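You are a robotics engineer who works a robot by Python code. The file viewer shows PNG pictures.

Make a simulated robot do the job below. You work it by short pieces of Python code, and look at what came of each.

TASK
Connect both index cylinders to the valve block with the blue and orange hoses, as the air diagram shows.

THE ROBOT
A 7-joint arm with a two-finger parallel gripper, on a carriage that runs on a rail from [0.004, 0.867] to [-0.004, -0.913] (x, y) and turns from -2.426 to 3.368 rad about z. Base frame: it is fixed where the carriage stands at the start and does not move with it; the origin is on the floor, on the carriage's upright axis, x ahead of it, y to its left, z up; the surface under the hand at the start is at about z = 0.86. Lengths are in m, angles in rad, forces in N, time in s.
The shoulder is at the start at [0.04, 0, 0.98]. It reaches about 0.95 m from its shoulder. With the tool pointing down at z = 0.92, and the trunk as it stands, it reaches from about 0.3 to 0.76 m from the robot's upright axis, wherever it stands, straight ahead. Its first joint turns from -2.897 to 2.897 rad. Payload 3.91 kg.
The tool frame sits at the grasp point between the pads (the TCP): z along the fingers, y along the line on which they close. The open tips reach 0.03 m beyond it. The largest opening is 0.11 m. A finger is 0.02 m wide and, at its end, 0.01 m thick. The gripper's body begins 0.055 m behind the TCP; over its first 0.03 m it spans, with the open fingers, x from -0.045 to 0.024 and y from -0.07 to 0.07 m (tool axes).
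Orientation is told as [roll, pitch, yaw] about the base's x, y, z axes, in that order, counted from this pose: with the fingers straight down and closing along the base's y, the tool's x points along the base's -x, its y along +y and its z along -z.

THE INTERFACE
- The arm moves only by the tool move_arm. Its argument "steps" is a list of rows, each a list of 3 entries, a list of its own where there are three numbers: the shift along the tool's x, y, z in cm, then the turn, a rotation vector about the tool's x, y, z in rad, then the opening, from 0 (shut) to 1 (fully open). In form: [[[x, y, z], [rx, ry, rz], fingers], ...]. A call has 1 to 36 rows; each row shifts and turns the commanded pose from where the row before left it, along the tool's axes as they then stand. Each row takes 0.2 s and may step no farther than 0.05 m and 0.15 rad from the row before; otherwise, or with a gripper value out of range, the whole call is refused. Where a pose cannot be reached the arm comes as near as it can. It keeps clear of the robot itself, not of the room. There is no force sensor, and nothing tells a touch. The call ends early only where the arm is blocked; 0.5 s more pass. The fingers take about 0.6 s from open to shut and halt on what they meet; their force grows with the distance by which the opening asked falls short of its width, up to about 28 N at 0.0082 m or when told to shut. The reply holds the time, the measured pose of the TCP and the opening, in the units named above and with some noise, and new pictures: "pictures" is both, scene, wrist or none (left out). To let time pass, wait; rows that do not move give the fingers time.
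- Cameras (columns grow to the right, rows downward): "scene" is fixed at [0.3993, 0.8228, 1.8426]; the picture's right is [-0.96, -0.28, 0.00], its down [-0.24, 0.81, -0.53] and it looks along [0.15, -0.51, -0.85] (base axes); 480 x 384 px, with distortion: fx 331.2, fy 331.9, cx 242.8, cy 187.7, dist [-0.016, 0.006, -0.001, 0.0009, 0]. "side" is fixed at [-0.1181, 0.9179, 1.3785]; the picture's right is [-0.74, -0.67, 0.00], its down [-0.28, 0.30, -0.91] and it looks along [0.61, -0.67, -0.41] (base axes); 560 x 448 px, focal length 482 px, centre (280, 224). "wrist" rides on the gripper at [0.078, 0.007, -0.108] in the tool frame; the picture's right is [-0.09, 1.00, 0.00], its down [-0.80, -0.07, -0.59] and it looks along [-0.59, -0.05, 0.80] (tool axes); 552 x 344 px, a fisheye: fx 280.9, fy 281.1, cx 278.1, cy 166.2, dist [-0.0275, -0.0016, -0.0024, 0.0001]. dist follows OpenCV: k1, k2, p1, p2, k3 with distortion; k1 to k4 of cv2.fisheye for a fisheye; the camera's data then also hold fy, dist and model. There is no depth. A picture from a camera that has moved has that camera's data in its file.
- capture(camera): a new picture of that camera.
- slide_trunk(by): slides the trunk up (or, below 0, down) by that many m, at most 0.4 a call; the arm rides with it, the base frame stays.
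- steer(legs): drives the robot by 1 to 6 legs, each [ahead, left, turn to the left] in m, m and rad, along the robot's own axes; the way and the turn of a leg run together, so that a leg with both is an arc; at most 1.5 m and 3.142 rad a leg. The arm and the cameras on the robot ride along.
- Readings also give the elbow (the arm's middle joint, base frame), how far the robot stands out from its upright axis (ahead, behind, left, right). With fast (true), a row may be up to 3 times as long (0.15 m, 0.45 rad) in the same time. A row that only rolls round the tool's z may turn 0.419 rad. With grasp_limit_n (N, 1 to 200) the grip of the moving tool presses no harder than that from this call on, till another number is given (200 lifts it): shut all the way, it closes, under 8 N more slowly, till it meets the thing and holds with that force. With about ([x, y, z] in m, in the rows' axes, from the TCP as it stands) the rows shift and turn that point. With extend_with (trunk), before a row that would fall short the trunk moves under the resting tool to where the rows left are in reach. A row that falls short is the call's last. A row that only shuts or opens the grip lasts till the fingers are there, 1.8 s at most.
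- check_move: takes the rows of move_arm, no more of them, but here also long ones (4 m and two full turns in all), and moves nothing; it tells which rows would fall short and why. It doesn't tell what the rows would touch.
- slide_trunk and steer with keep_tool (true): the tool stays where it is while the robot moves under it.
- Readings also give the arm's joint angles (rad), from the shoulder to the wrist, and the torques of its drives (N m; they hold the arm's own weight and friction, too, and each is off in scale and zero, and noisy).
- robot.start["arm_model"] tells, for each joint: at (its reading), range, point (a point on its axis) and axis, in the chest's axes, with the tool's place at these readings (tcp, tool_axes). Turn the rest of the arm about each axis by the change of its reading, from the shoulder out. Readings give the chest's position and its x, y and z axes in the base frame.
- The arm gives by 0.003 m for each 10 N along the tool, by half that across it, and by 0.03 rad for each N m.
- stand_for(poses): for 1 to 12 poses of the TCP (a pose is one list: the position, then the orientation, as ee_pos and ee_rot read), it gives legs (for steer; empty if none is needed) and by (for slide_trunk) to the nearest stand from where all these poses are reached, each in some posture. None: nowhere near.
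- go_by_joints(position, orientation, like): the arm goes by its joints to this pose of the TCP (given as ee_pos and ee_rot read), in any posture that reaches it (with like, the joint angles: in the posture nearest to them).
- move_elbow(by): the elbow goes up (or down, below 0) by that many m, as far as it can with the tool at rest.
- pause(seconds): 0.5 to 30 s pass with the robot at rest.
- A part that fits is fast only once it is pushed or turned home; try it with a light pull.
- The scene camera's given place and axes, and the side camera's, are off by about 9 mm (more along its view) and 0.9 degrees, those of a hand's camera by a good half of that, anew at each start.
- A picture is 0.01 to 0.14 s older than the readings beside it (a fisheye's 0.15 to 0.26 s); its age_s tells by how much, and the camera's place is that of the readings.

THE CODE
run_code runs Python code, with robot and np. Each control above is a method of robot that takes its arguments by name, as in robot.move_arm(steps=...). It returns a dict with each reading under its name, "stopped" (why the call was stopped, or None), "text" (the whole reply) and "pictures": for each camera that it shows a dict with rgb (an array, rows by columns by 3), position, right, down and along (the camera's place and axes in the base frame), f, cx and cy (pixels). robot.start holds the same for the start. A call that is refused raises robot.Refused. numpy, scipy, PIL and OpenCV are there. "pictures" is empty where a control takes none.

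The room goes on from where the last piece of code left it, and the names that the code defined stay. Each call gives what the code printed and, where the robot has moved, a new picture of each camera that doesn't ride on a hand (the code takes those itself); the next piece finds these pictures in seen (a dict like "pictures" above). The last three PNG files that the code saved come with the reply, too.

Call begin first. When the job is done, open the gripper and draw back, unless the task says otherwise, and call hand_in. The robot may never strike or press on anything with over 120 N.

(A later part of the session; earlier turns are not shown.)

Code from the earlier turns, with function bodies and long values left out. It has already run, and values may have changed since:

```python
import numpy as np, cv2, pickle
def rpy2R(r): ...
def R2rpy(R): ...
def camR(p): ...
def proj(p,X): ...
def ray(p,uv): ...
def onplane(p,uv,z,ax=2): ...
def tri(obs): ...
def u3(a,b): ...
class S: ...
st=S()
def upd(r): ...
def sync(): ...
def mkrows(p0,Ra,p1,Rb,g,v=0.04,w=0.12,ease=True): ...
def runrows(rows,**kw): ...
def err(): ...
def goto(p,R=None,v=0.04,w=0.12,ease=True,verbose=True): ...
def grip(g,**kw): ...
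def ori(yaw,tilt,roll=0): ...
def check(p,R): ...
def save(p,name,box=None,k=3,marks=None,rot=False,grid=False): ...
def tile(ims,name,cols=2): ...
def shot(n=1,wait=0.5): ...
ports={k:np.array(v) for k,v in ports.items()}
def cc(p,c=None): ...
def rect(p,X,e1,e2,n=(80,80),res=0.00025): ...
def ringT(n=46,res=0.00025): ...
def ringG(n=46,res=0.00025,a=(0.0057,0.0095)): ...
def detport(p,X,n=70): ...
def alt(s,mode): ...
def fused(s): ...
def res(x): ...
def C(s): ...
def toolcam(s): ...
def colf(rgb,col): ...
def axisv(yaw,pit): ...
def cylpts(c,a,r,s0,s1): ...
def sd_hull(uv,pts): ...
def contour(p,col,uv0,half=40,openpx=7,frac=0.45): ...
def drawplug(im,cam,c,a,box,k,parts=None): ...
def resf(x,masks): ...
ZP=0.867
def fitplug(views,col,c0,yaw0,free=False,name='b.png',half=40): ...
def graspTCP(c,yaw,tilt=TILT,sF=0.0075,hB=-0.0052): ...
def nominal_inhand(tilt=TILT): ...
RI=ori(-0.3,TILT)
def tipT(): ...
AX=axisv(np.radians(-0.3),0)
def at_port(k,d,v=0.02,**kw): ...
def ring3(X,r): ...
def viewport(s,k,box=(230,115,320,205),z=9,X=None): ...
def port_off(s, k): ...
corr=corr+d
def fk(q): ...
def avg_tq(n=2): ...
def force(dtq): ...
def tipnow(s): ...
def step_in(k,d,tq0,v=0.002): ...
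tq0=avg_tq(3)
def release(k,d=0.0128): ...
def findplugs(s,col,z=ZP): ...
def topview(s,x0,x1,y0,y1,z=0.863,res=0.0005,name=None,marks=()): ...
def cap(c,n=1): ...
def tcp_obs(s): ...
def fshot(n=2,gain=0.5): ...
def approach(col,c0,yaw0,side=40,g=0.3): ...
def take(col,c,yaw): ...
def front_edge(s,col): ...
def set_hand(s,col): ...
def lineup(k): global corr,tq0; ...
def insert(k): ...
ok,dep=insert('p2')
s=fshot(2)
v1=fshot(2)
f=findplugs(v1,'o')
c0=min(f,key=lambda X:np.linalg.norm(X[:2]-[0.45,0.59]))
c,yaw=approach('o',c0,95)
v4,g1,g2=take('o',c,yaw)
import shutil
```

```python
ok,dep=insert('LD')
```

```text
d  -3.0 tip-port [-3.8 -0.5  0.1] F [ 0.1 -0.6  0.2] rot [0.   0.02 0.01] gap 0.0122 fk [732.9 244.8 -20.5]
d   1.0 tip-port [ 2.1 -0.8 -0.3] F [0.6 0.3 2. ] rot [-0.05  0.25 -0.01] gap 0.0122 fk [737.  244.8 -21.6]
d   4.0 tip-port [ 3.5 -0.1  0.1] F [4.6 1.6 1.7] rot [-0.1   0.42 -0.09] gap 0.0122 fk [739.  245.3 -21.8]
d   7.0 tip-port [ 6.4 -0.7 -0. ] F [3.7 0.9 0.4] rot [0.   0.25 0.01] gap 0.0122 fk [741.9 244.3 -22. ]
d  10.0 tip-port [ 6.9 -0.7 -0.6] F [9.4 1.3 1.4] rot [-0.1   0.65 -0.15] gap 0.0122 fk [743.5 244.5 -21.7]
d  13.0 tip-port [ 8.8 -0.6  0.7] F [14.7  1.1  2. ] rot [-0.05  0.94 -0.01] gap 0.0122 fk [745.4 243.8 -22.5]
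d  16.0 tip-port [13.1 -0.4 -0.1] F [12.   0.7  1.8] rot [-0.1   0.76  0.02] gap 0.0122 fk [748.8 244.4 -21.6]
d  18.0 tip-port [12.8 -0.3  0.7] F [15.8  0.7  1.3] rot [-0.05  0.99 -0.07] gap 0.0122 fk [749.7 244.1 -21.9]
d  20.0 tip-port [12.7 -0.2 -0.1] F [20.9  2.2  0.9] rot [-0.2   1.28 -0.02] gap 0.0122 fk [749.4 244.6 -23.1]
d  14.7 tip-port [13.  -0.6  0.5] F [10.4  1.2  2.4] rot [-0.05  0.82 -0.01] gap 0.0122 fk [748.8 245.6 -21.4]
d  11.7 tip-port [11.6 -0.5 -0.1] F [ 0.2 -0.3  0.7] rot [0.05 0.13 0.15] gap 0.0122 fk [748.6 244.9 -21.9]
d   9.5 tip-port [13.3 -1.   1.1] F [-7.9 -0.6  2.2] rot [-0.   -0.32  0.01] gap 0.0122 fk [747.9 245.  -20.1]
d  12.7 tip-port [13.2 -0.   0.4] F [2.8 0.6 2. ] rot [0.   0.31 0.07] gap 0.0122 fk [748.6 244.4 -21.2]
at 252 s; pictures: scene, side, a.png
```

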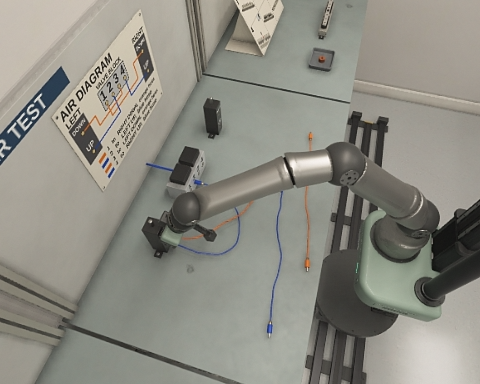

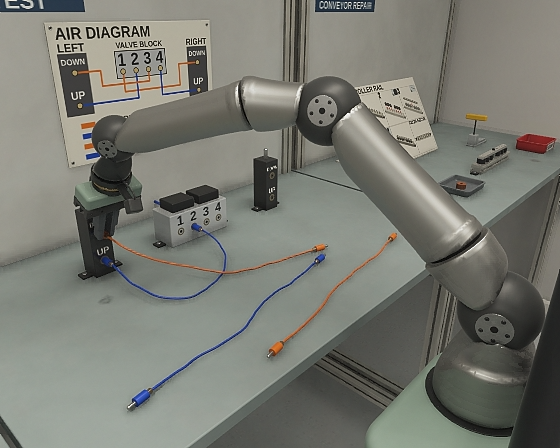

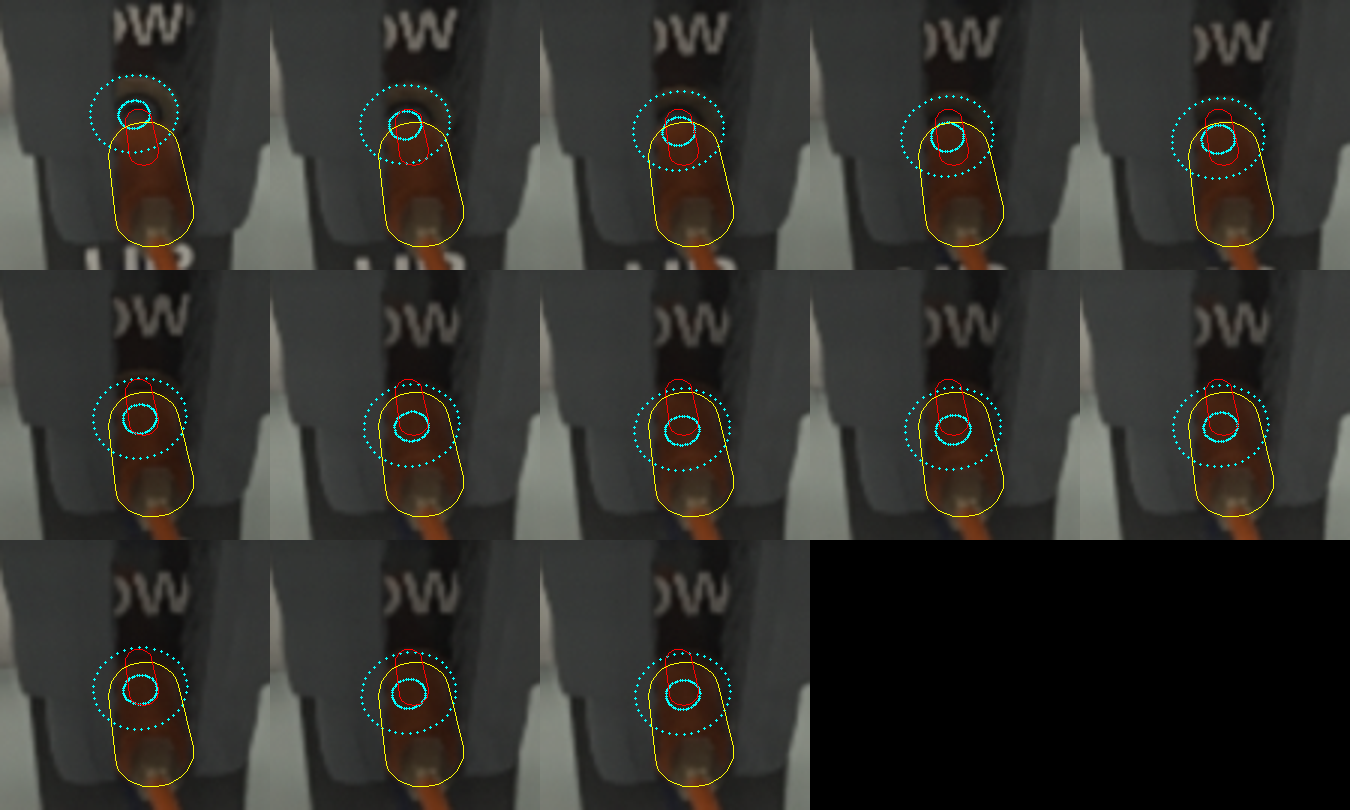

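```python
release('LD',0.012)
goto([0.60,0.40,1.04],ori(0,25),verbose=False)
grip(0.8)
goto([0.49,0.15,0.99],ori(-90,15)); v1=fshot(2); print(findplugs(v1,'o'),findplugs(v1,'b'),st.q)
topview(v1,0.36,0.60,0.02,0.26,res=0.0003,name='a.png')
```

```text
at [0.6897 0.5057 1.0304] rpy [  0.1 -25.2  -0.3] err mm [-0.1  2.5  0.9] deg [ 0.05 -0.21 -0.02] gap 0.0241
at [0.4895 0.1509 0.9908] rpy [  0.2 -15.2 -90.1] err mm [-0.5  0.9  0.8] deg [-0.24 -0.22 -0.07] gap 0.0882
[array([0.4845, 0.1079, 0.867 ]), array([ 0.3907, -0.065 ,  0.867 ])] [array([0.45  , 0.1504, 0.867 ])] [ 0.094  0.229 -0.031  1.881 -0.302  1.018  1.609]
at 262 s; pictures: scene, side, a.png
```

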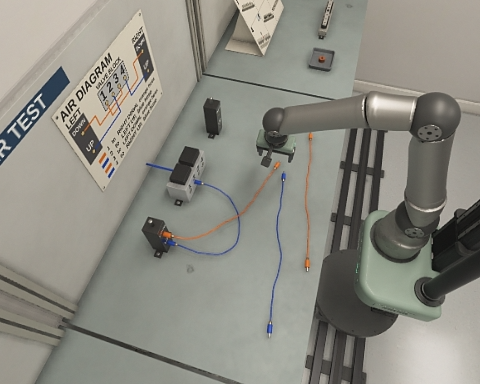

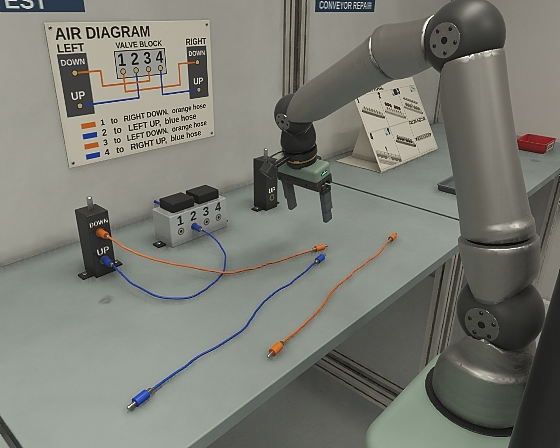

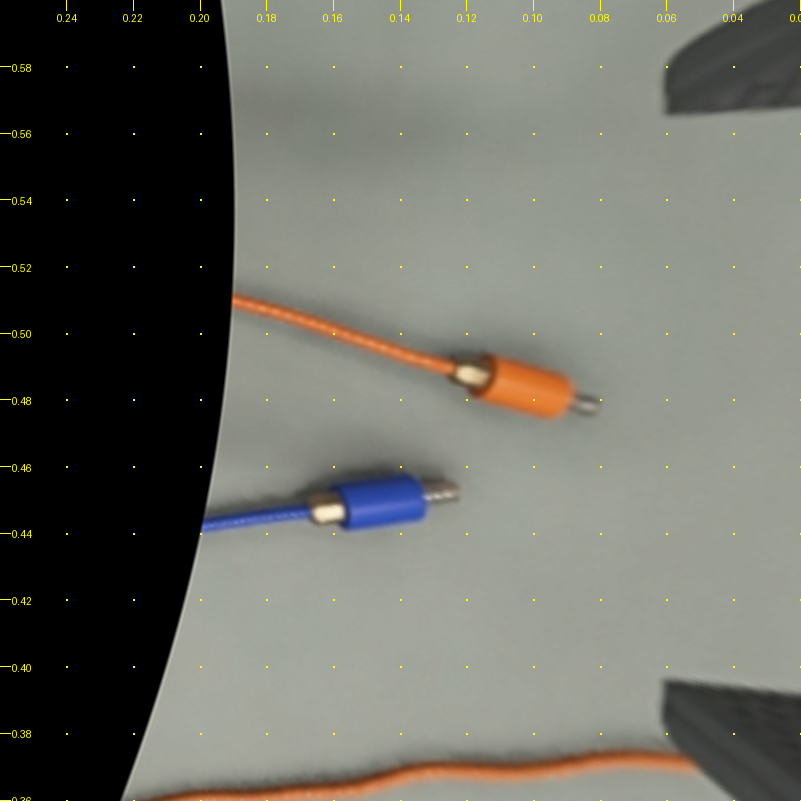

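```python
c,yaw=approach('o',[0.4845,0.107],-104,g=0.24)
```

```text
plug [0.4848 0.108  0.867 ] yaw,pitch [-105.4   -0. ] rms 0.39
plug [0.4853 0.1083 0.867 ] yaw,pitch [-105.4   -0. ] rms 0.69
at 267 s; pictures: scene, side, b.png, a.png
```

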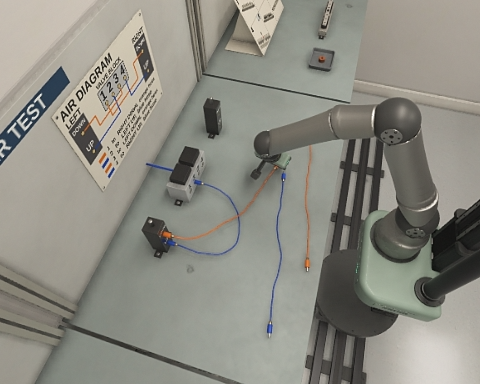

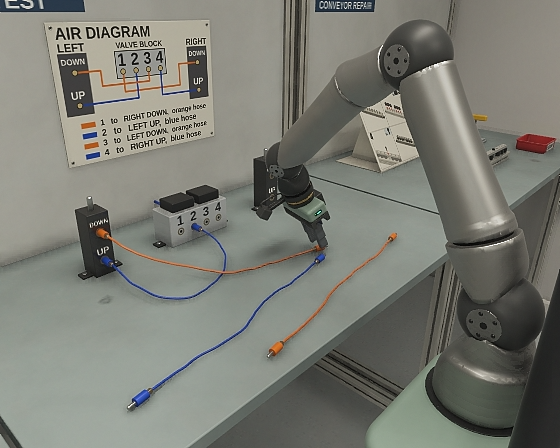

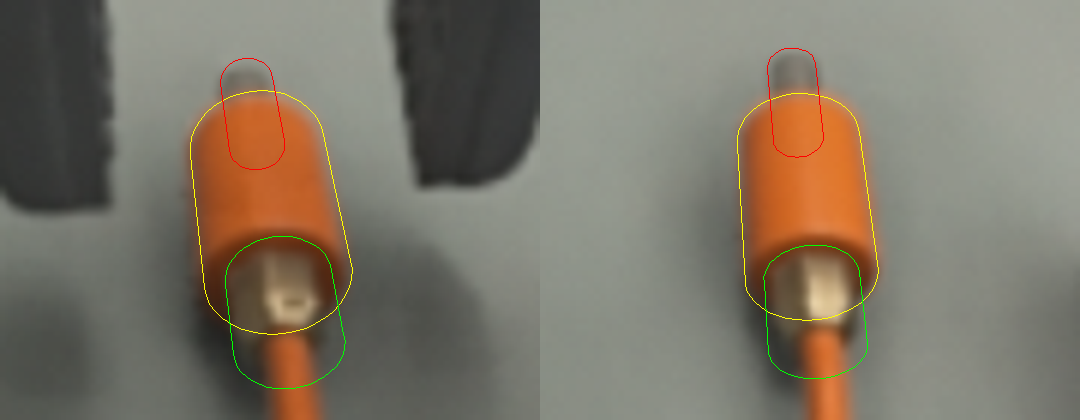

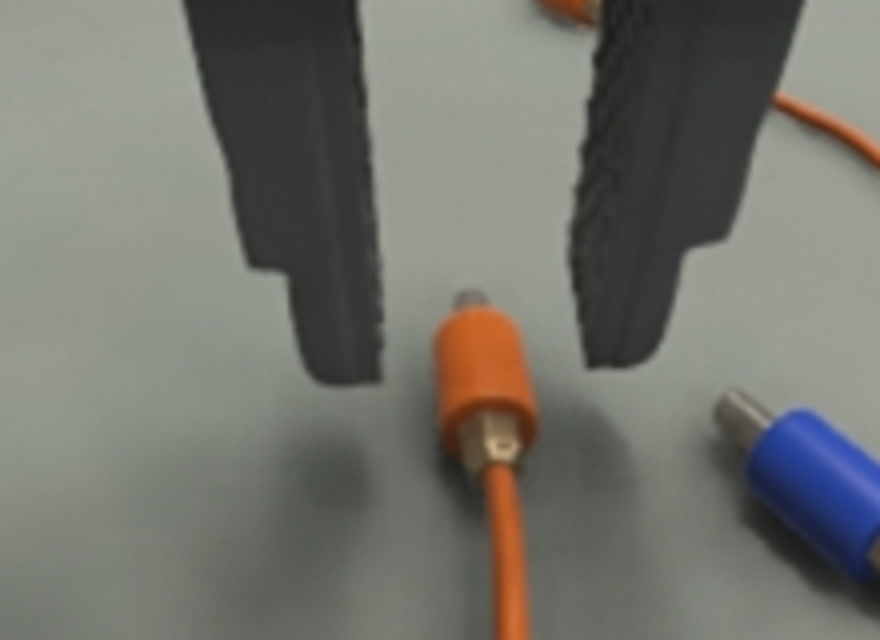

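```python
v4,g1,g2=take('o',c,yaw); shutil.copy('a.png','c.png')
set_hand(g2,'o')
goto([0.56,0.17,0.96],ori(-55,25),v=0.02,w=0.08)
goto([0.63,0.23,0.94],RI,v=0.02,w=0.08)
lineup('p3')
```

```text
at [0.4887 0.1218 0.8928] rpy [   0.3  -25.2 -105.5] err mm [-0.4 -0.2 -0.4] deg [-0.29 -0.24  0.02] gap 0.026
gap 0.0127
at [0.4886 0.1233 0.9278] rpy [   0.2  -25.2 -105.5] err mm [-0.   1.1 -0.4] deg [-0.26 -0.14 -0.03] gap 0.0127
front edge offset mm -0.07
at [0.5598 0.1692 0.9598] rpy [ -0.1 -25.4 -55.1] err mm [-0.2 -0.8 -0.2] deg [-0.37 -0.13 -0.11] gap 0.0127
at [0.6298 0.2289 0.9388] rpy [  0.3 -25.1  -0.6] err mm [-0.2 -1.1 -1.2] deg [ 0.31 -0.1  -0.18] gap 0.0127
p3 seen-pred mm [-0.43 -0.85] port-tip lateral mm [ 0.    0.29 -0.06] dist 34.9 rms 5.3
p3 seen-pred mm [ 0.08 -0.84] port-tip lateral mm [0.01 1.27 1.25] dist 13.2 rms 4.7
p3 seen-pred mm [ 0.14 -0.55] port-tip lateral mm [-0.01 -1.32 -1.02] dist 6.1 rms 3.5
at 287 s; pictures: scene, side, c.png, a.png
```

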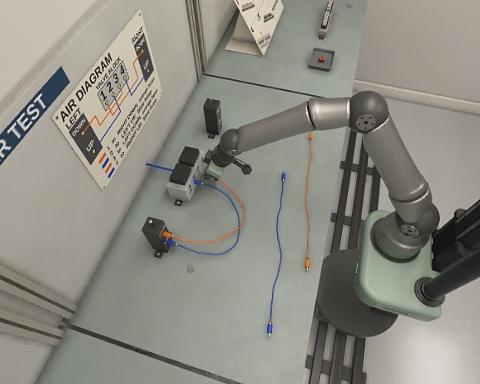

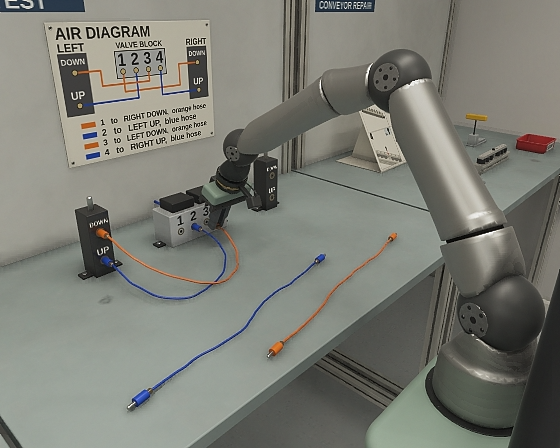

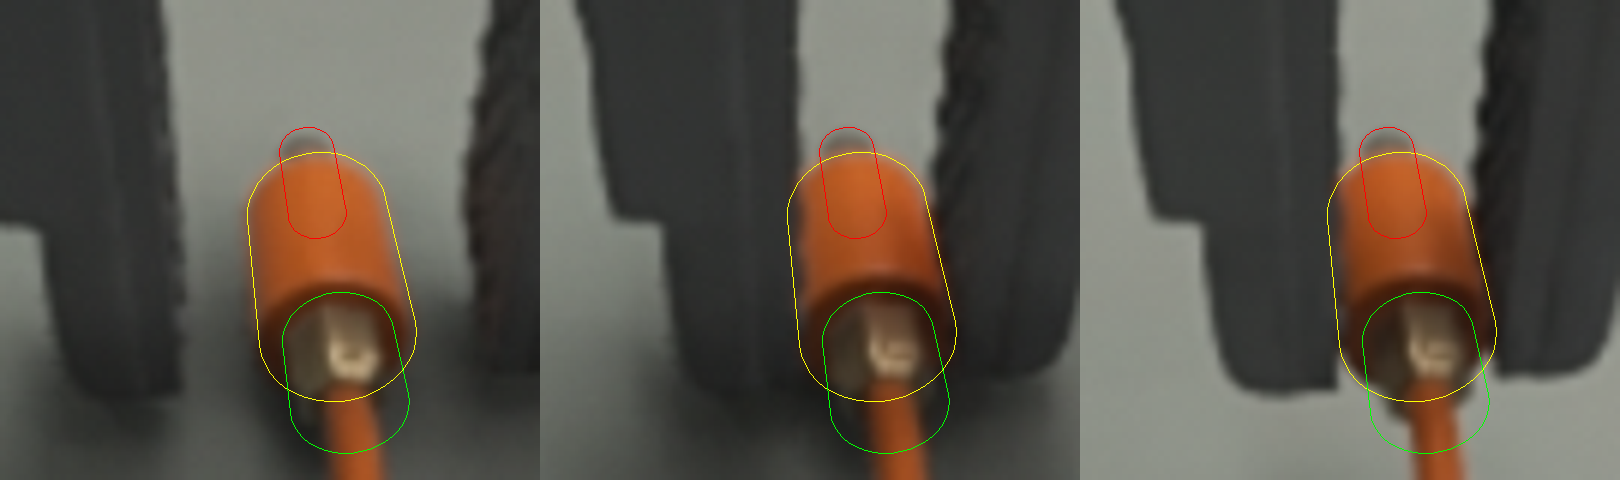

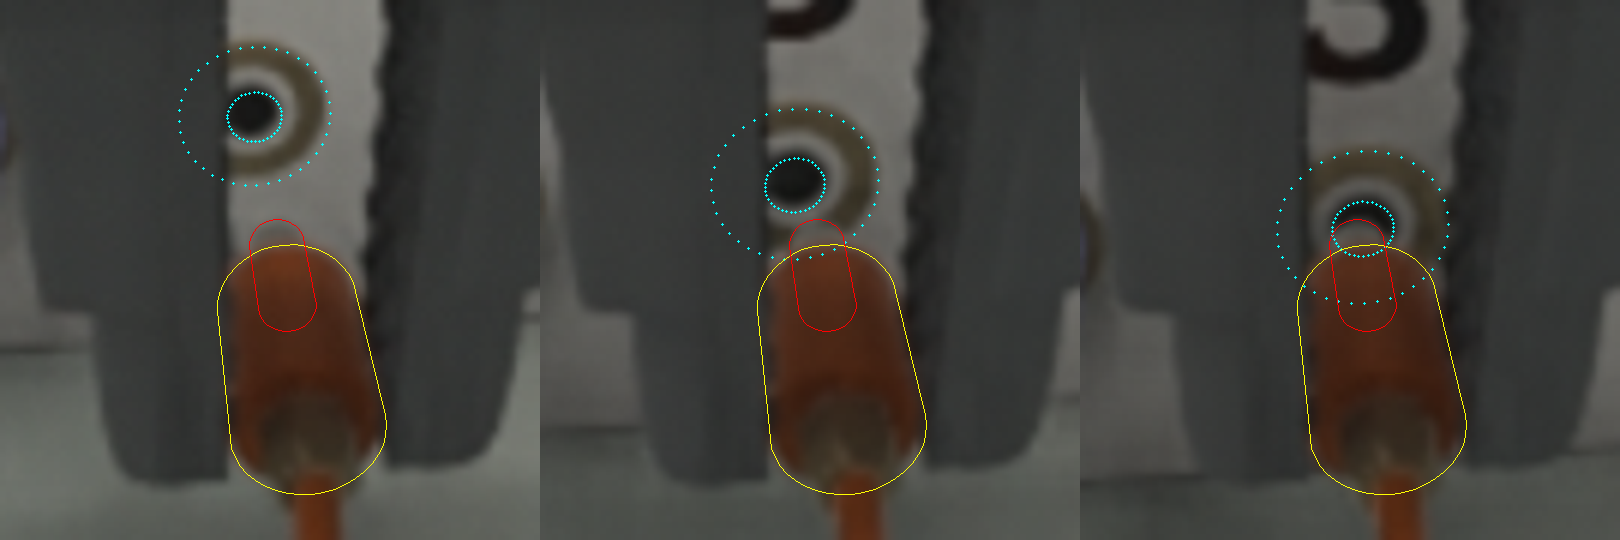

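```python
def lineup(k):
    global corr,tq0
    corr=np.zeros(3)
    at_port(k,-0.035,verbose=False); s0=fshot(2); port_off(s0,k)
    at_port(k,-0.014,v=0.008,verbose=False); s1=shot(3); d=port_off(s1,k); corr=corr+0.8*d
    at_port(k,-0.007,v=0.004,verbose=False); s2=shot(3); d=port_off(s2,k); corr=corr+0.7*d
    tq0=avg_tq(3)
    tile([viewport(s,k,z=6) for s in (s0,s1,s2)],'c.png',3)
    return np.linalg.norm(d)
at_port('p3',-0.006,v=0.004,verbose=False); s=shot(3); d=port_off(s,'p3'); corr=corr+0.7*d
if np.linalg.norm(d)<0.001: ok,dep=insert('p3')
```

```text
p3 seen-pred mm [ 0.27 -0.4 ] port-tip lateral mm [-0.   -0.59 -0.06] dist 5.1 rms 3.8
d  -3.0 tip-port [-2.3 -1.1  1.3] F [-0.1 -0.3  0.4] rot [-0.21 -0.32 -0.26] gap 0.0127 fk [730.9 -23.6 -84.6]
d   1.0 tip-port [1.4 0.1 1.6] F [-0.3 -0.   0.5] rot [-0.21 -0.32 -0.26] gap 0.0127 fk [734.7 -23.7 -83.6]
d   4.0 tip-port [ 4.  -0.6  0.3] F [ 2.3 -0.7  2. ] rot [-0.31 -0.15 -0.36] gap 0.0127 fk [736.6 -23.8 -85.4]
d   7.0 tip-port [7.3 0.3 0.5] F [ 3.7 -0.8  2.7] rot [-0.26  0.08 -0.28] gap 0.0127 fk [740.4 -24.5 -84.8]
d  10.0 tip-port [8.  0.2 0.2] F [ 8.3 -0.7  1.8] rot [-0.21  0.36 -0.31] gap 0.0127 fk [741.8 -25.2 -84.9]
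d  13.0 tip-port [10.   0.4  0.2] F [13.   0.2  1.6] rot [-0.36  0.65 -0.38] gap 0.0127 fk [743.2 -24.3 -85.8]
d  16.0 tip-port [13.9  0.   0.4] F [10.8  0.2  1.9] rot [-0.31  0.48 -0.3 ] gap 0.0127 fk [746.6 -23.7 -85.4]
d  18.0 tip-port [13.3 -0.2 -0.4] F [13.8 -0.   2. ] rot [-0.26  0.59 -0.28] gap 0.0127 fk [747.8 -24.7 -85. ]
d  20.0 tip-port [14.3 -0.4 -0.1] F [21.  -0.6  0.6] rot [-0.2   0.82 -0.2 ] gap 0.0127 fk [748.3 -24.6 -85.2]
d  16.3 tip-port [13.7 -0.4 -0.6] F [9.6 0.3 2.1] rot [-0.31  0.31 -0.36] gap 0.0127 fk [747.7 -23.9 -84.9]
d  13.3 tip-port [13.9 -0.6 -0.3] F [1.4 0.  3.2] rot [-0.26 -0.09 -0.34] gap 0.0127 fk [747.4 -23.6 -84.2]
d  11.1 tip-port [13.9 -0.7  0.9] F [-5.8  0.5  3.5] rot [-0.26 -0.44 -0.34] gap 0.0127 fk [746.4 -24.8 -84.6]
d  14.3 tip-port [14.   0.2  0.7] F [3.6 0.6 2.7] rot [-0.26 -0.04 -0.34] gap 0.0127 fk [747.4 -25.2 -84.3]
at 310 s; pictures: scene, side, a.png
```

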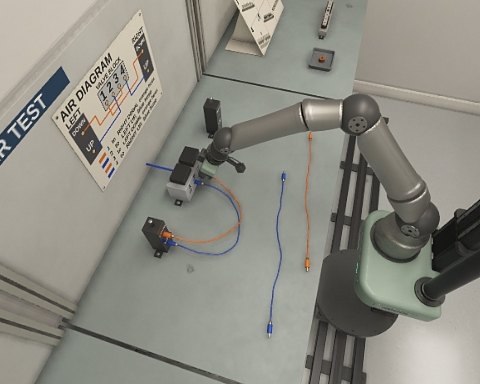

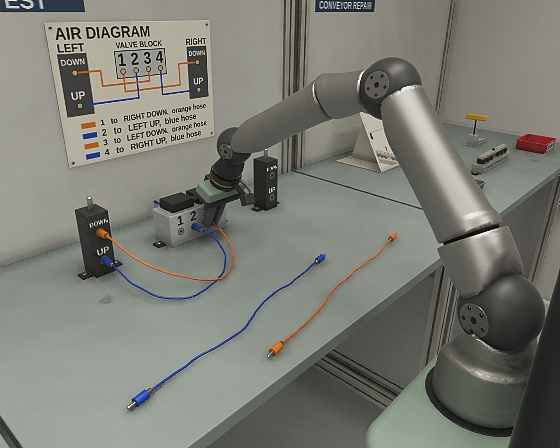

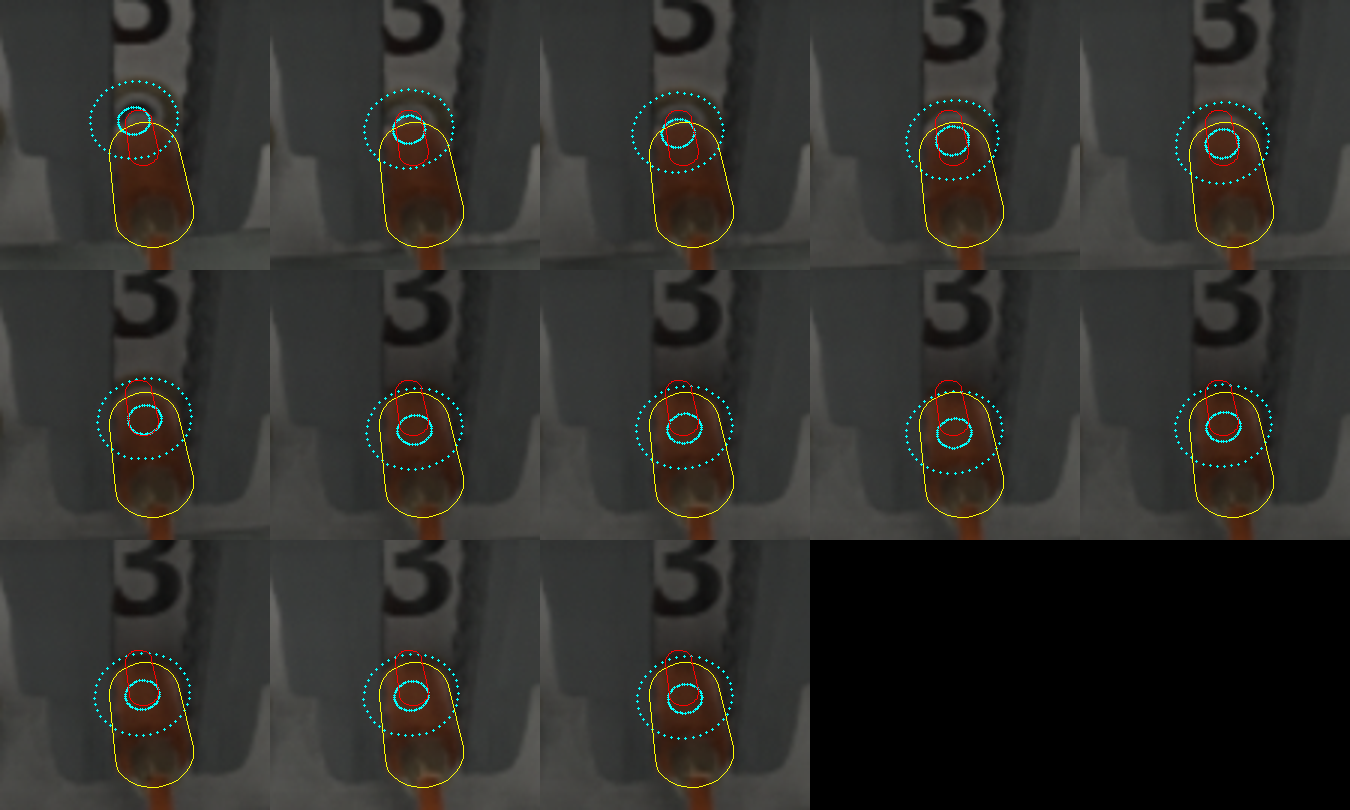

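```python
for d in (0.0095,0.013): step_in('p3',d,tq0)
release('p3',0.013)
goto([0.60,0.22,1.0],ori(0,25)); s=fshot(2); save(s,'c.png',k=2,rot=True)
goto([0.46,0.17,0.98],ori(-80,25),verbose=False); fshot(1)
c,yaw=approach('b',[0.45,0.150],-80)
```

```text
d   9.5 tip-port [14.  -0.6  0.3] F [-8.9  0.7  5.4] rot [-0.21 -0.5  -0.26] gap 0.0127 fk [746.5 -24.3 -83.5]
d  13.0 tip-port [14.6  0.5  0.8] F [1.4 0.6 4.8] rot [-0.31  0.02 -0.36] gap 0.0127 fk [747.1 -24.9 -84.1]
at [0.6907 0.2366 0.9673] rpy [ -0.2 -25.   -0.5] err mm [1.6 1.8 0.9] deg [-0.21  0.02 -0.31] gap 0.0248
at [0.5995 0.2219 0.9994] rpy [ -0.2 -25.2  -0.1] err mm [-0.5  1.9 -0.6] deg [-0.21 -0.21 -0.15] gap 0.0248
plug [0.4513 0.1492 0.867 ] yaw,pitch [-81.8  -0. ] rms 0.41
plug [0.4515 0.1497 0.867 ] yaw,pitch [-81.6  -0. ] rms 0.73
at 328 s; pictures: scene, side, c.png, b.png, a.png
```

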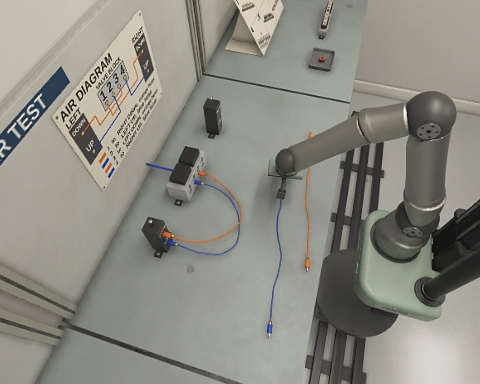

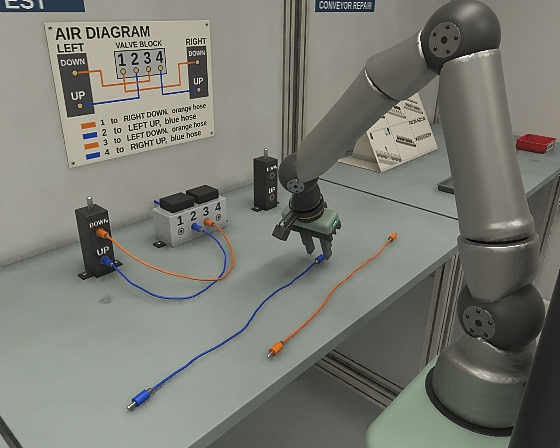

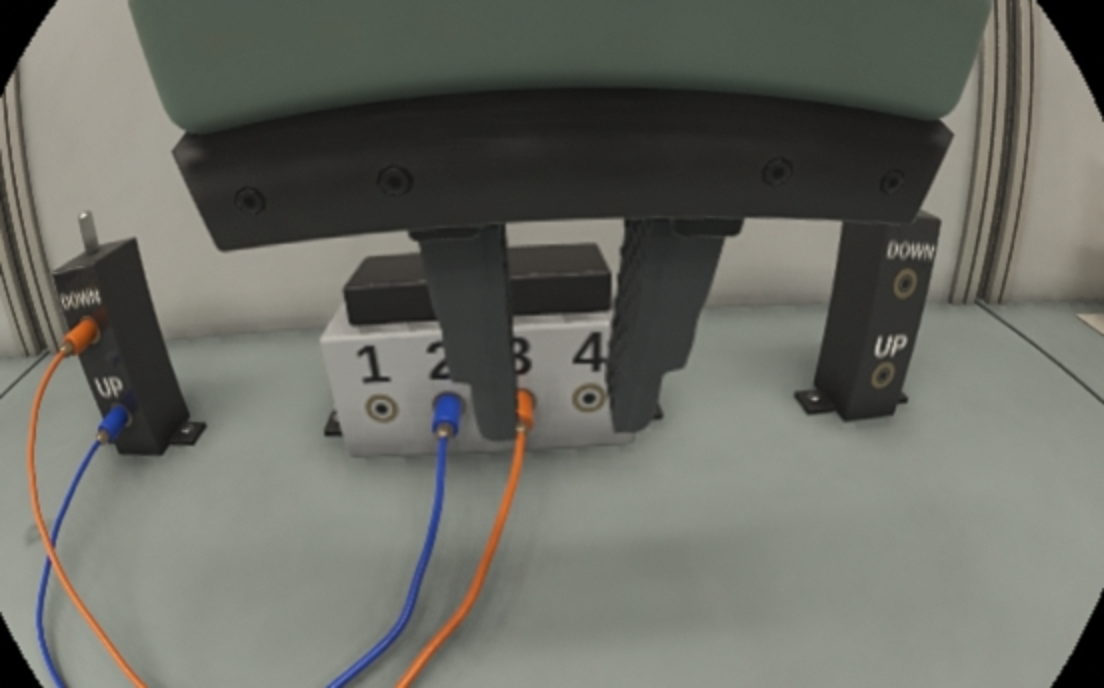

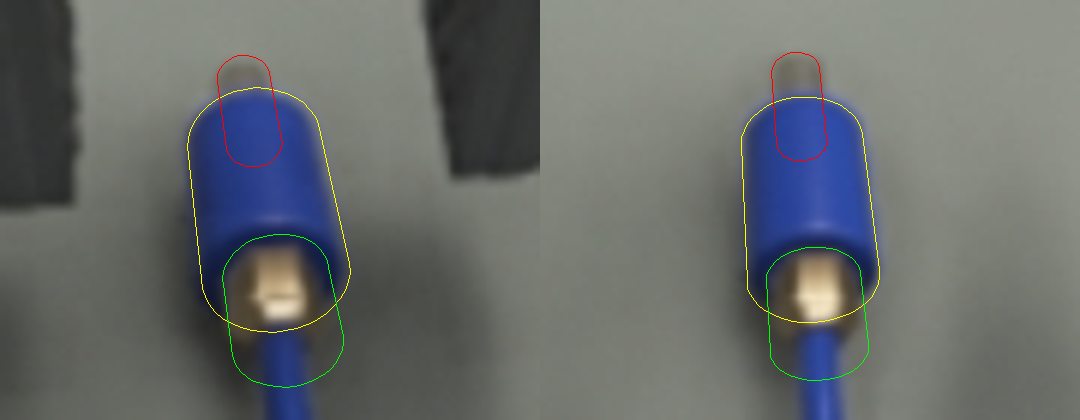

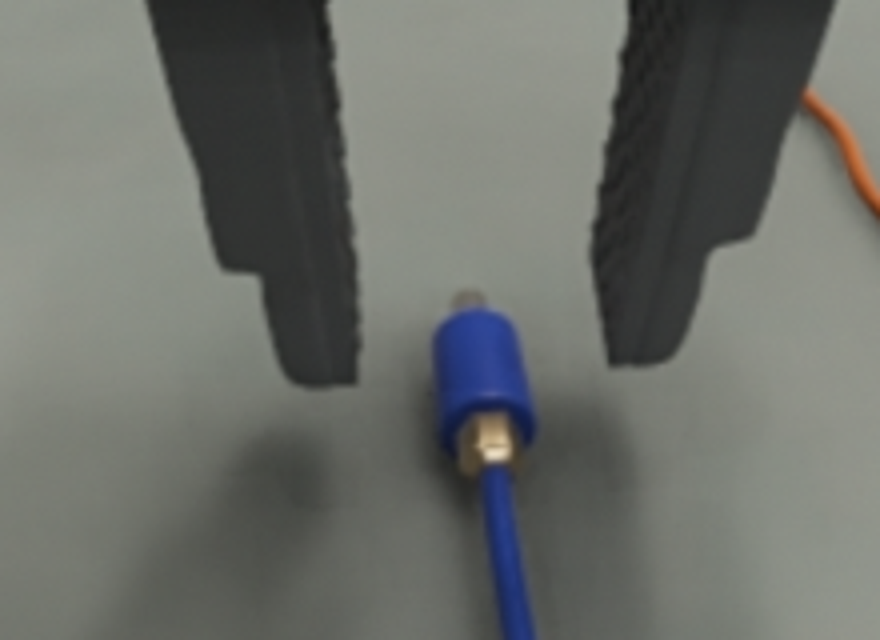

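```python
v4,g1,g2=take('b',c,yaw)
set_hand(g2,'b')
goto([0.52,0.03,0.94],ori(-55,25),v=0.015,w=0.08)
goto([0.63,0.004,0.93],RI,v=0.015,w=0.08)
e=lineup('RU')
```

```text
at [0.4503 0.1647 0.8941] rpy [  0.2 -25.2 -81.8] err mm [0.9 0.9 0.9] deg [-0.18 -0.24 -0.15] gap 0.0324
gap 0.0122
at [0.4479 0.1643 0.929 ] rpy [  0.2 -25.2 -81.8] err mm [-1.9  0.4  0.2] deg [-0.18 -0.24 -0.15] gap 0.0122
front edge offset mm -0.73
at [0.5211 0.0288 0.9404] rpy [  0.1 -25.  -55.2] err mm [ 1.1 -1.2  0.4] deg [ 0.03 -0.11 -0.13] gap 0.0122
at [0.6308 0.0048 0.9305] rpy [ -0.2 -25.5  -0.3] err mm [0.8 0.8 0.5] deg [-0.16 -0.5  -0.12] gap 0.0122
RU seen-pred mm [-0.39 -0.81] port-tip lateral mm [ 0.    0.66 -0.05] dist 35.3 rms 5.3
RU seen-pred mm [-0.33 -0.58] port-tip lateral mm [ 0.    0.64 -0.13] dist 13.7 rms 5.1
RU seen-pred mm [-0.62 -0.98] port-tip lateral mm [0.   0.54 0.88] dist 6.5 rms 4.7
at 347 s; pictures: scene, side, a.png, c.png
```

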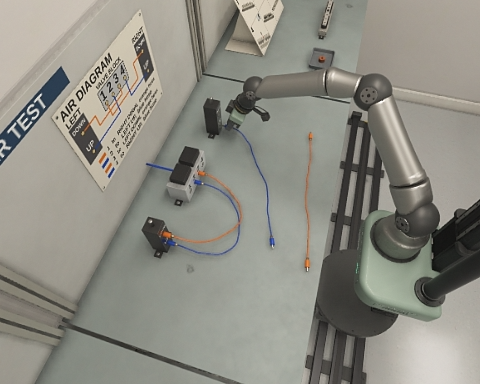

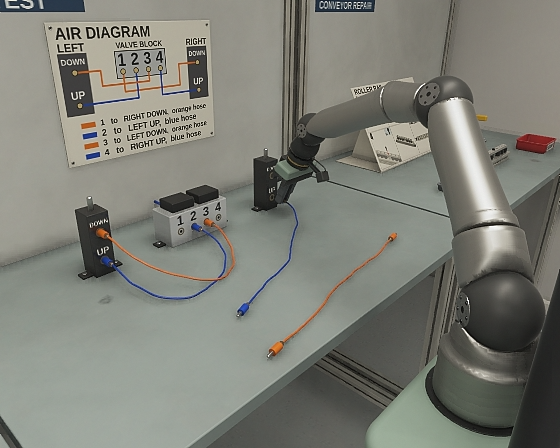

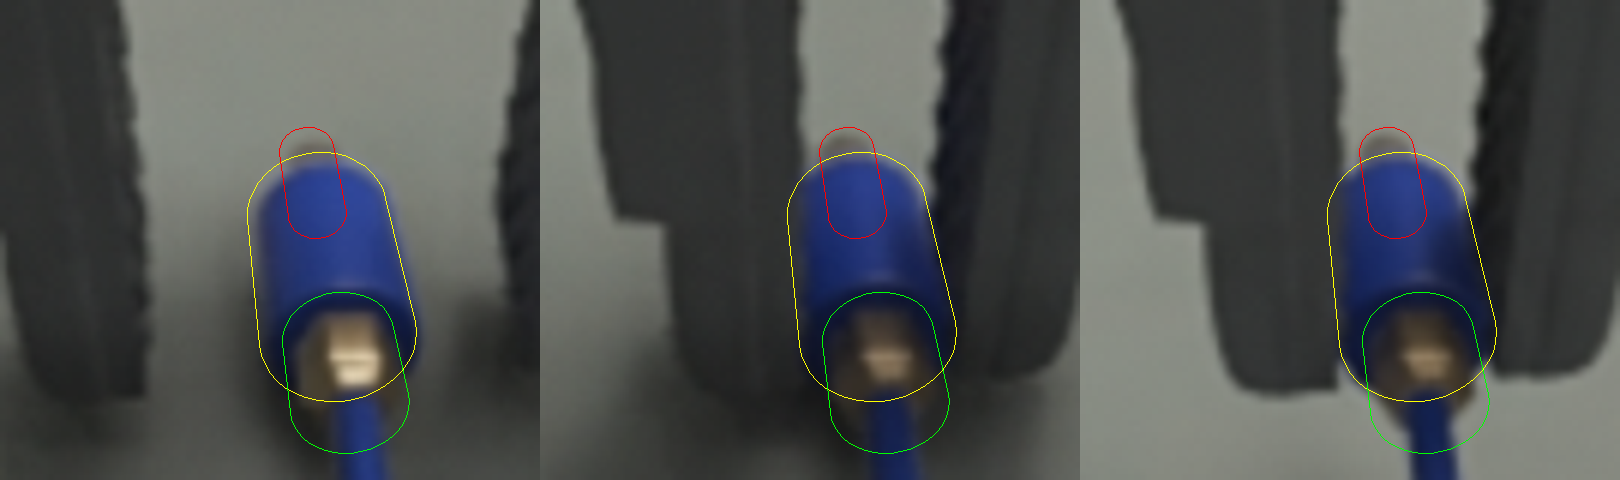

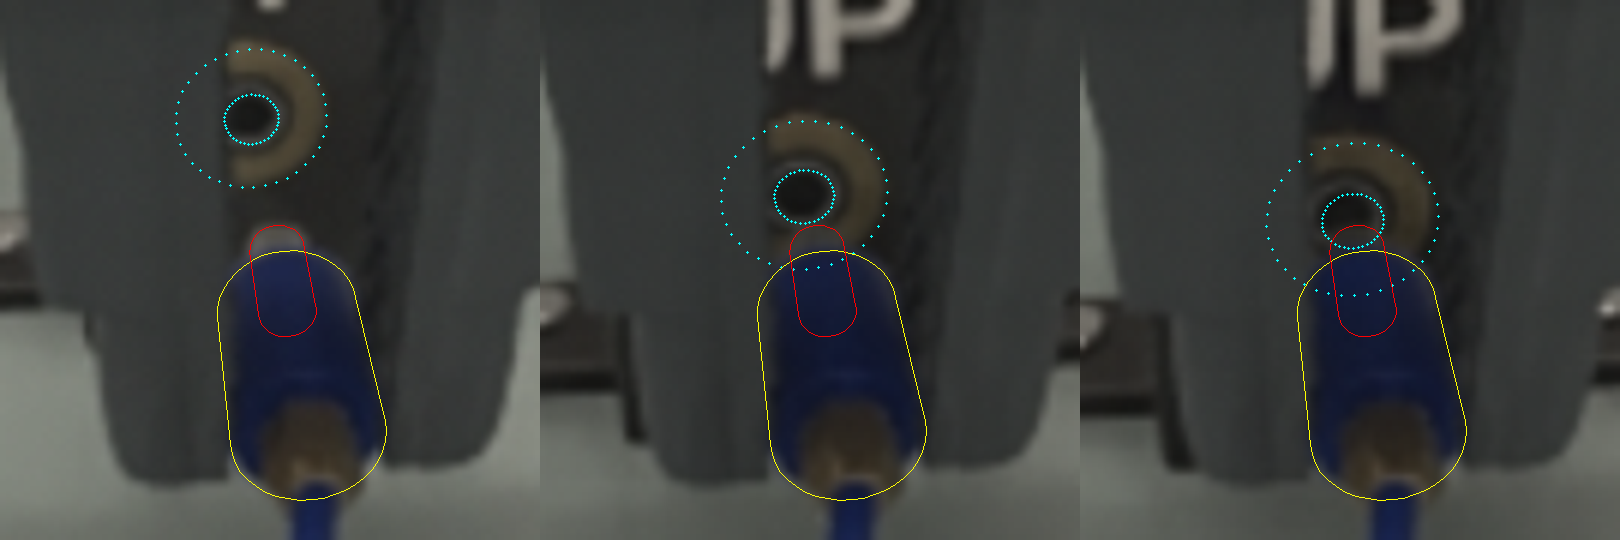

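```python
def insert(k):
    S_=[]; ok=False; d0=0.013
    for d in (-0.003,0.001,0.004,0.007,0.010,0.013,0.016,0.018,0.020,0.0215,0.023):
        s=step_in(k,d,tq0,v=0.0015); S_.append(s); F=force(st.tq-tq0); dep=(tipnow(s)-ports[k])@AX
        if F[0]>10 and dep<0.004: print('JAM at mouth'); break
        if F[0]>20: ok=dep>0.0105; break
    if ok:
        d0=d-F[0]/2800
        for d in (d0+0.002,d0-0.001,d0-0.003): S_.append(step_in(k,d,tq0))
        if force(st.tq-tq0)[0]>-7: S_.append(step_in(k,d-0.001,tq0))
        S_.append(step_in(k,d0,tq0))
    else: print('NOT OK')
    tile([viewport(s,k,z=3) for s in S_],'a.png',5)
    return ok,d0
ok,dep=insert('RU')
```

```text
d  -3.0 tip-port [-2.6  0.9  1. ] F [-0.1 -0.1 -0.1] rot [-0.47 -0.09 -0.15] gap 0.0122 fk [ 729.  -254.2  -84.4]
d   1.0 tip-port [ 2.1 -0.6  0.3] F [0.1 0.5 0.9] rot [-0.42  0.08 -0.07] gap 0.0122 fk [ 733.8 -255.   -84.6]
d   4.0 tip-port [ 3.4 -0.  -0.5] F [3.3 0.9 1.7] rot [-0.26  0.08 -0.16] gap 0.0122 fk [ 735.5 -255.4  -84.8]
d   7.0 tip-port [ 6.8  0.3 -0.4] F [ 4.  -0.1  1.7] rot [-0.15  0.19 -0.12] gap 0.0122 fk [ 738.5 -254.7  -84.6]
d  10.0 tip-port [ 8.   0.4 -0.5] F [ 8.1 -0.4  1.5] rot [-0.1   0.42 -0.09] gap 0.0122 fk [ 740.5 -254.5  -85.2]
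d  13.0 tip-port [ 9.6 -0.2 -0.7] F [12.   0.   1.8] rot [-0.31  0.59 -0.19] gap 0.0122 fk [ 741.5 -255.3  -85.9]
d  16.0 tip-port [13.5  0.4  0. ] F [11.5  0.7  2.9] rot [-0.2   0.88 -0.2 ] gap 0.0122 fk [ 745.  -255.5  -86.4]
d  18.0 tip-port [14.2 -0.3  0.3] F [12.3  0.6  2.9] rot [-0.15  0.88 -0.17] gap 0.0122 fk [ 745.7 -255.   -86.2]
d  20.0 tip-port [14.1 -0.7 -0.6] F [18.5 -1.6  2.2] rot [-0.15  0.99 -0.  ] gap 0.0122 fk [ 746.4 -256.1  -86.4]
d  21.5 tip-port [14.2 -0.2 -0.5] F [21.1 -1.5  2.2] rot [-0.15  1.22 -0.11] gap 0.0122 fk [ 746.6 -255.4  -87. ]
d  16.0 tip-port [14.5  0.1 -0.2] F [6.3 0.9 3.4] rot [-0.26  0.42 -0.16] gap 0.0122 fk [ 745.7 -255.3  -84.6]
d  13.0 tip-port [14.7 -0.2 -0.1] F [2.3 0.1 4.8] rot [-0.26  0.25 -0.11] gap 0.0122 fk [ 745.2 -254.9  -84.6]
d  11.0 tip-port [14.2 -0.3  0.4] F [-3.9  1.6  5.4] rot [-0.26 -0.09 -0.22] gap 0.0122 fk [ 745.4 -255.2  -83.6]
d  10.0 tip-port [14.3 -0.   0. ] F [-6.7  1.7  5.5] rot [-0.26 -0.27 -0.28] gap 0.0122 fk [ 744.9 -255.   -83.9]
d  14.0 tip-port [13.2  0.3 -0. ] F [1.  0.1 2.8] rot [-0.31  0.02 -0.19] gap 0.0122 fk [ 745.6 -255.8  -84.3]
at 371 s; pictures: scene, side, a.png
```

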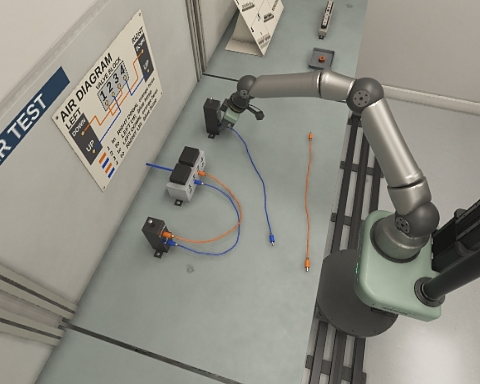

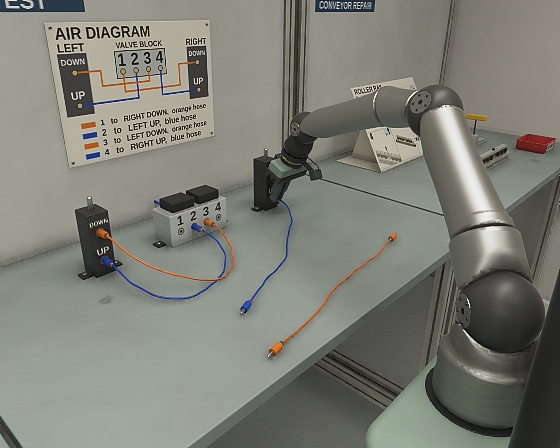

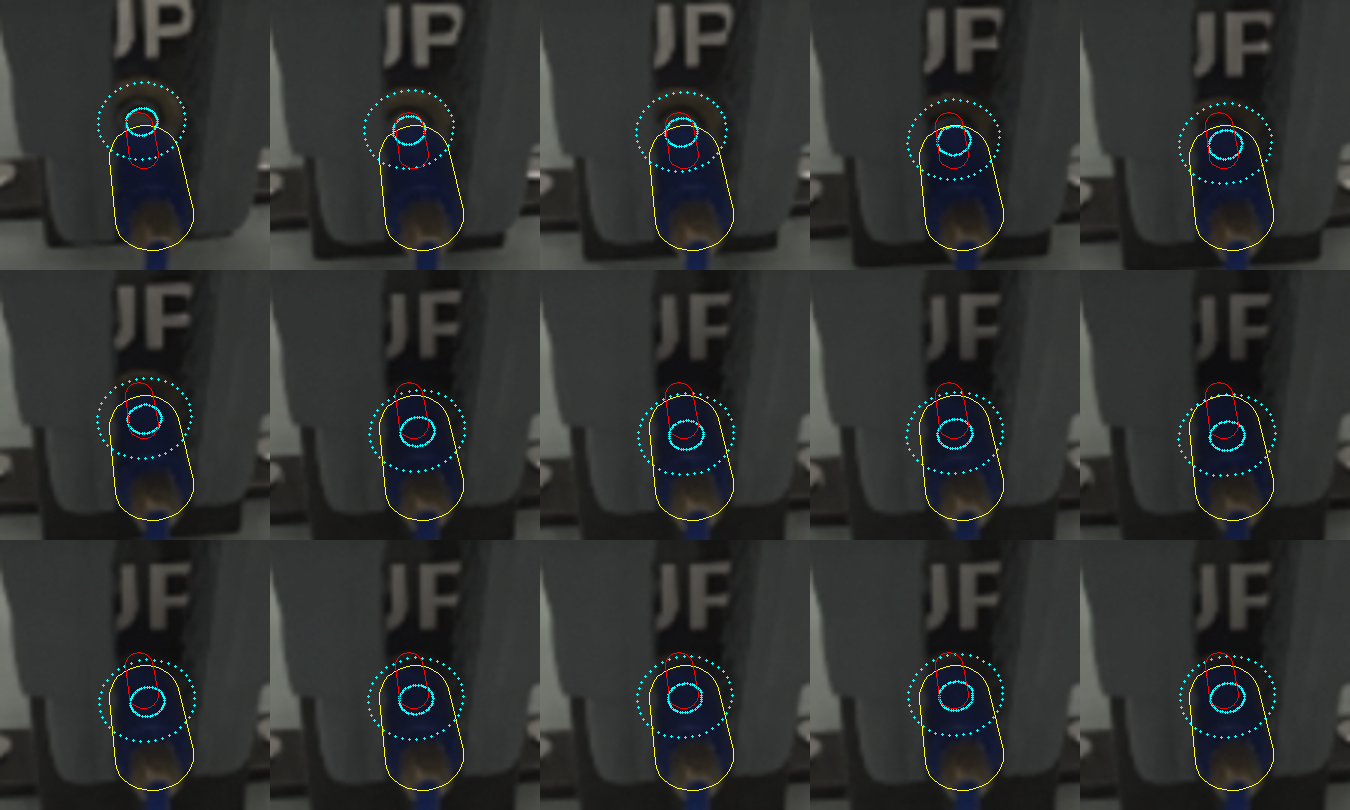

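```python
for d in (0.009,0.0135): step_in('RU',d,tq0)
release('RU',0.0135)
goto([0.60,0.08,1.02],ori(0,25),verbose=False)
grip(0.8)
goto([0.46,0.34,0.99],ori(95,15)); v1=fshot(2); print(findplugs(v1,'o'),findplugs(v1,'b'),st.q)
topview(v1,0.30,0.58,0.26,0.52,res=0.0003,name='a.png')
```

```text
d   9.0 tip-port [13.7 -0.   0.2] F [-9.6  0.9  4.8] rot [-0.31 -0.55 -0.08] gap 0.0122 fk [ 744.9 -255.5  -82.5]
d  13.5 tip-port [13.5  0.5  0.1] F [1.6 0.3 4.3] rot [-0.26  0.08 -0.22] gap 0.0122 fk [ 745.3 -256.1  -83.3]
at [0.6877 0.0047 0.9679] rpy [ -0.1 -25.4  -0.5] err mm [-0.6 -0.   0.6] deg [-0.11 -0.44 -0.21] gap 0.0243
at [0.4617 0.3394 0.9887] rpy [ -0.1 -14.8  94.9] err mm [ 1.7 -0.6 -1.3] deg [-0.15 -0.07 -0.08] gap 0.0874
[array([0.3114, 0.4419, 0.867 ]), array([0.8669, 0.7071, 0.867 ]), array([0.8936, 0.7175, 0.867 ])] [array([0.4344, 0.3916, 0.867 ]), array([0.7728, 0.5471, 0.867 ])] [ 1.049  0.564  1.45   1.969 -0.361  1.047 -1.124]
at 384 s; pictures: scene, side, a.png
```

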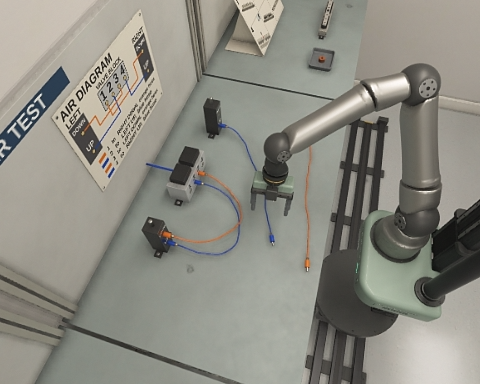

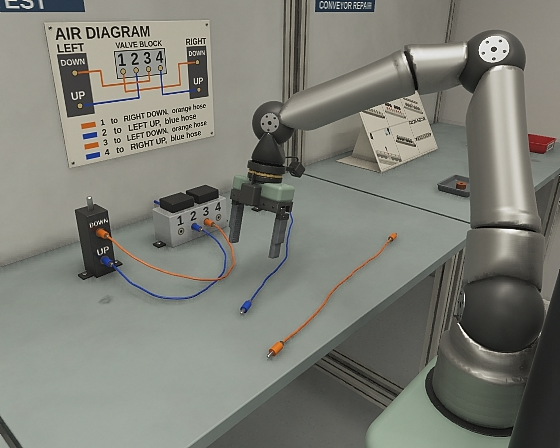

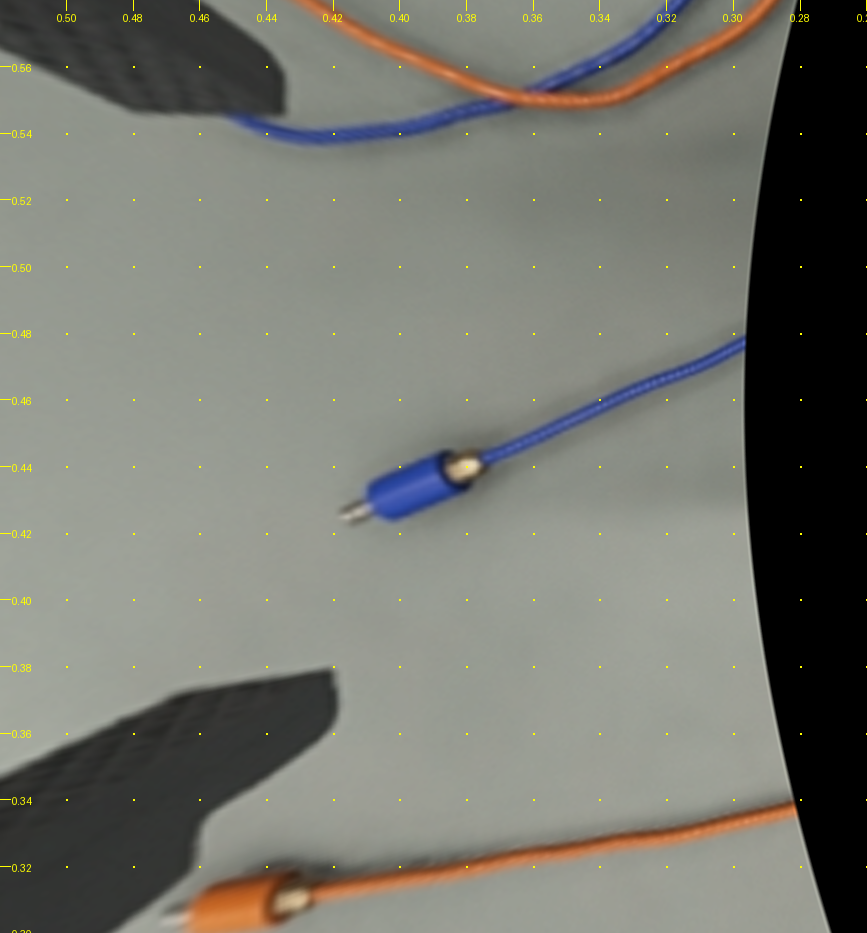

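```python
p,R=graspTCP([0.434,0.392,ZP],114); print(check(p,R))
c,yaw=approach('b',[0.4344,0.392],114); print(st.q, st.r['elbow'])
```

```text
every row is in reach
plug [0.4352 0.3906 0.867 ] yaw,pitch [113.4  -0. ] rms 0.57
plug [0.4353 0.3904 0.867 ] yaw,pitch [113.5  -0. ] rms 0.68
[ 0.915  0.822  1.37   2.047 -0.459  0.951 -1.321] [0.2442, 0.057, 1.2306]
at 390 s; pictures: scene, side, b.png, a.png
```

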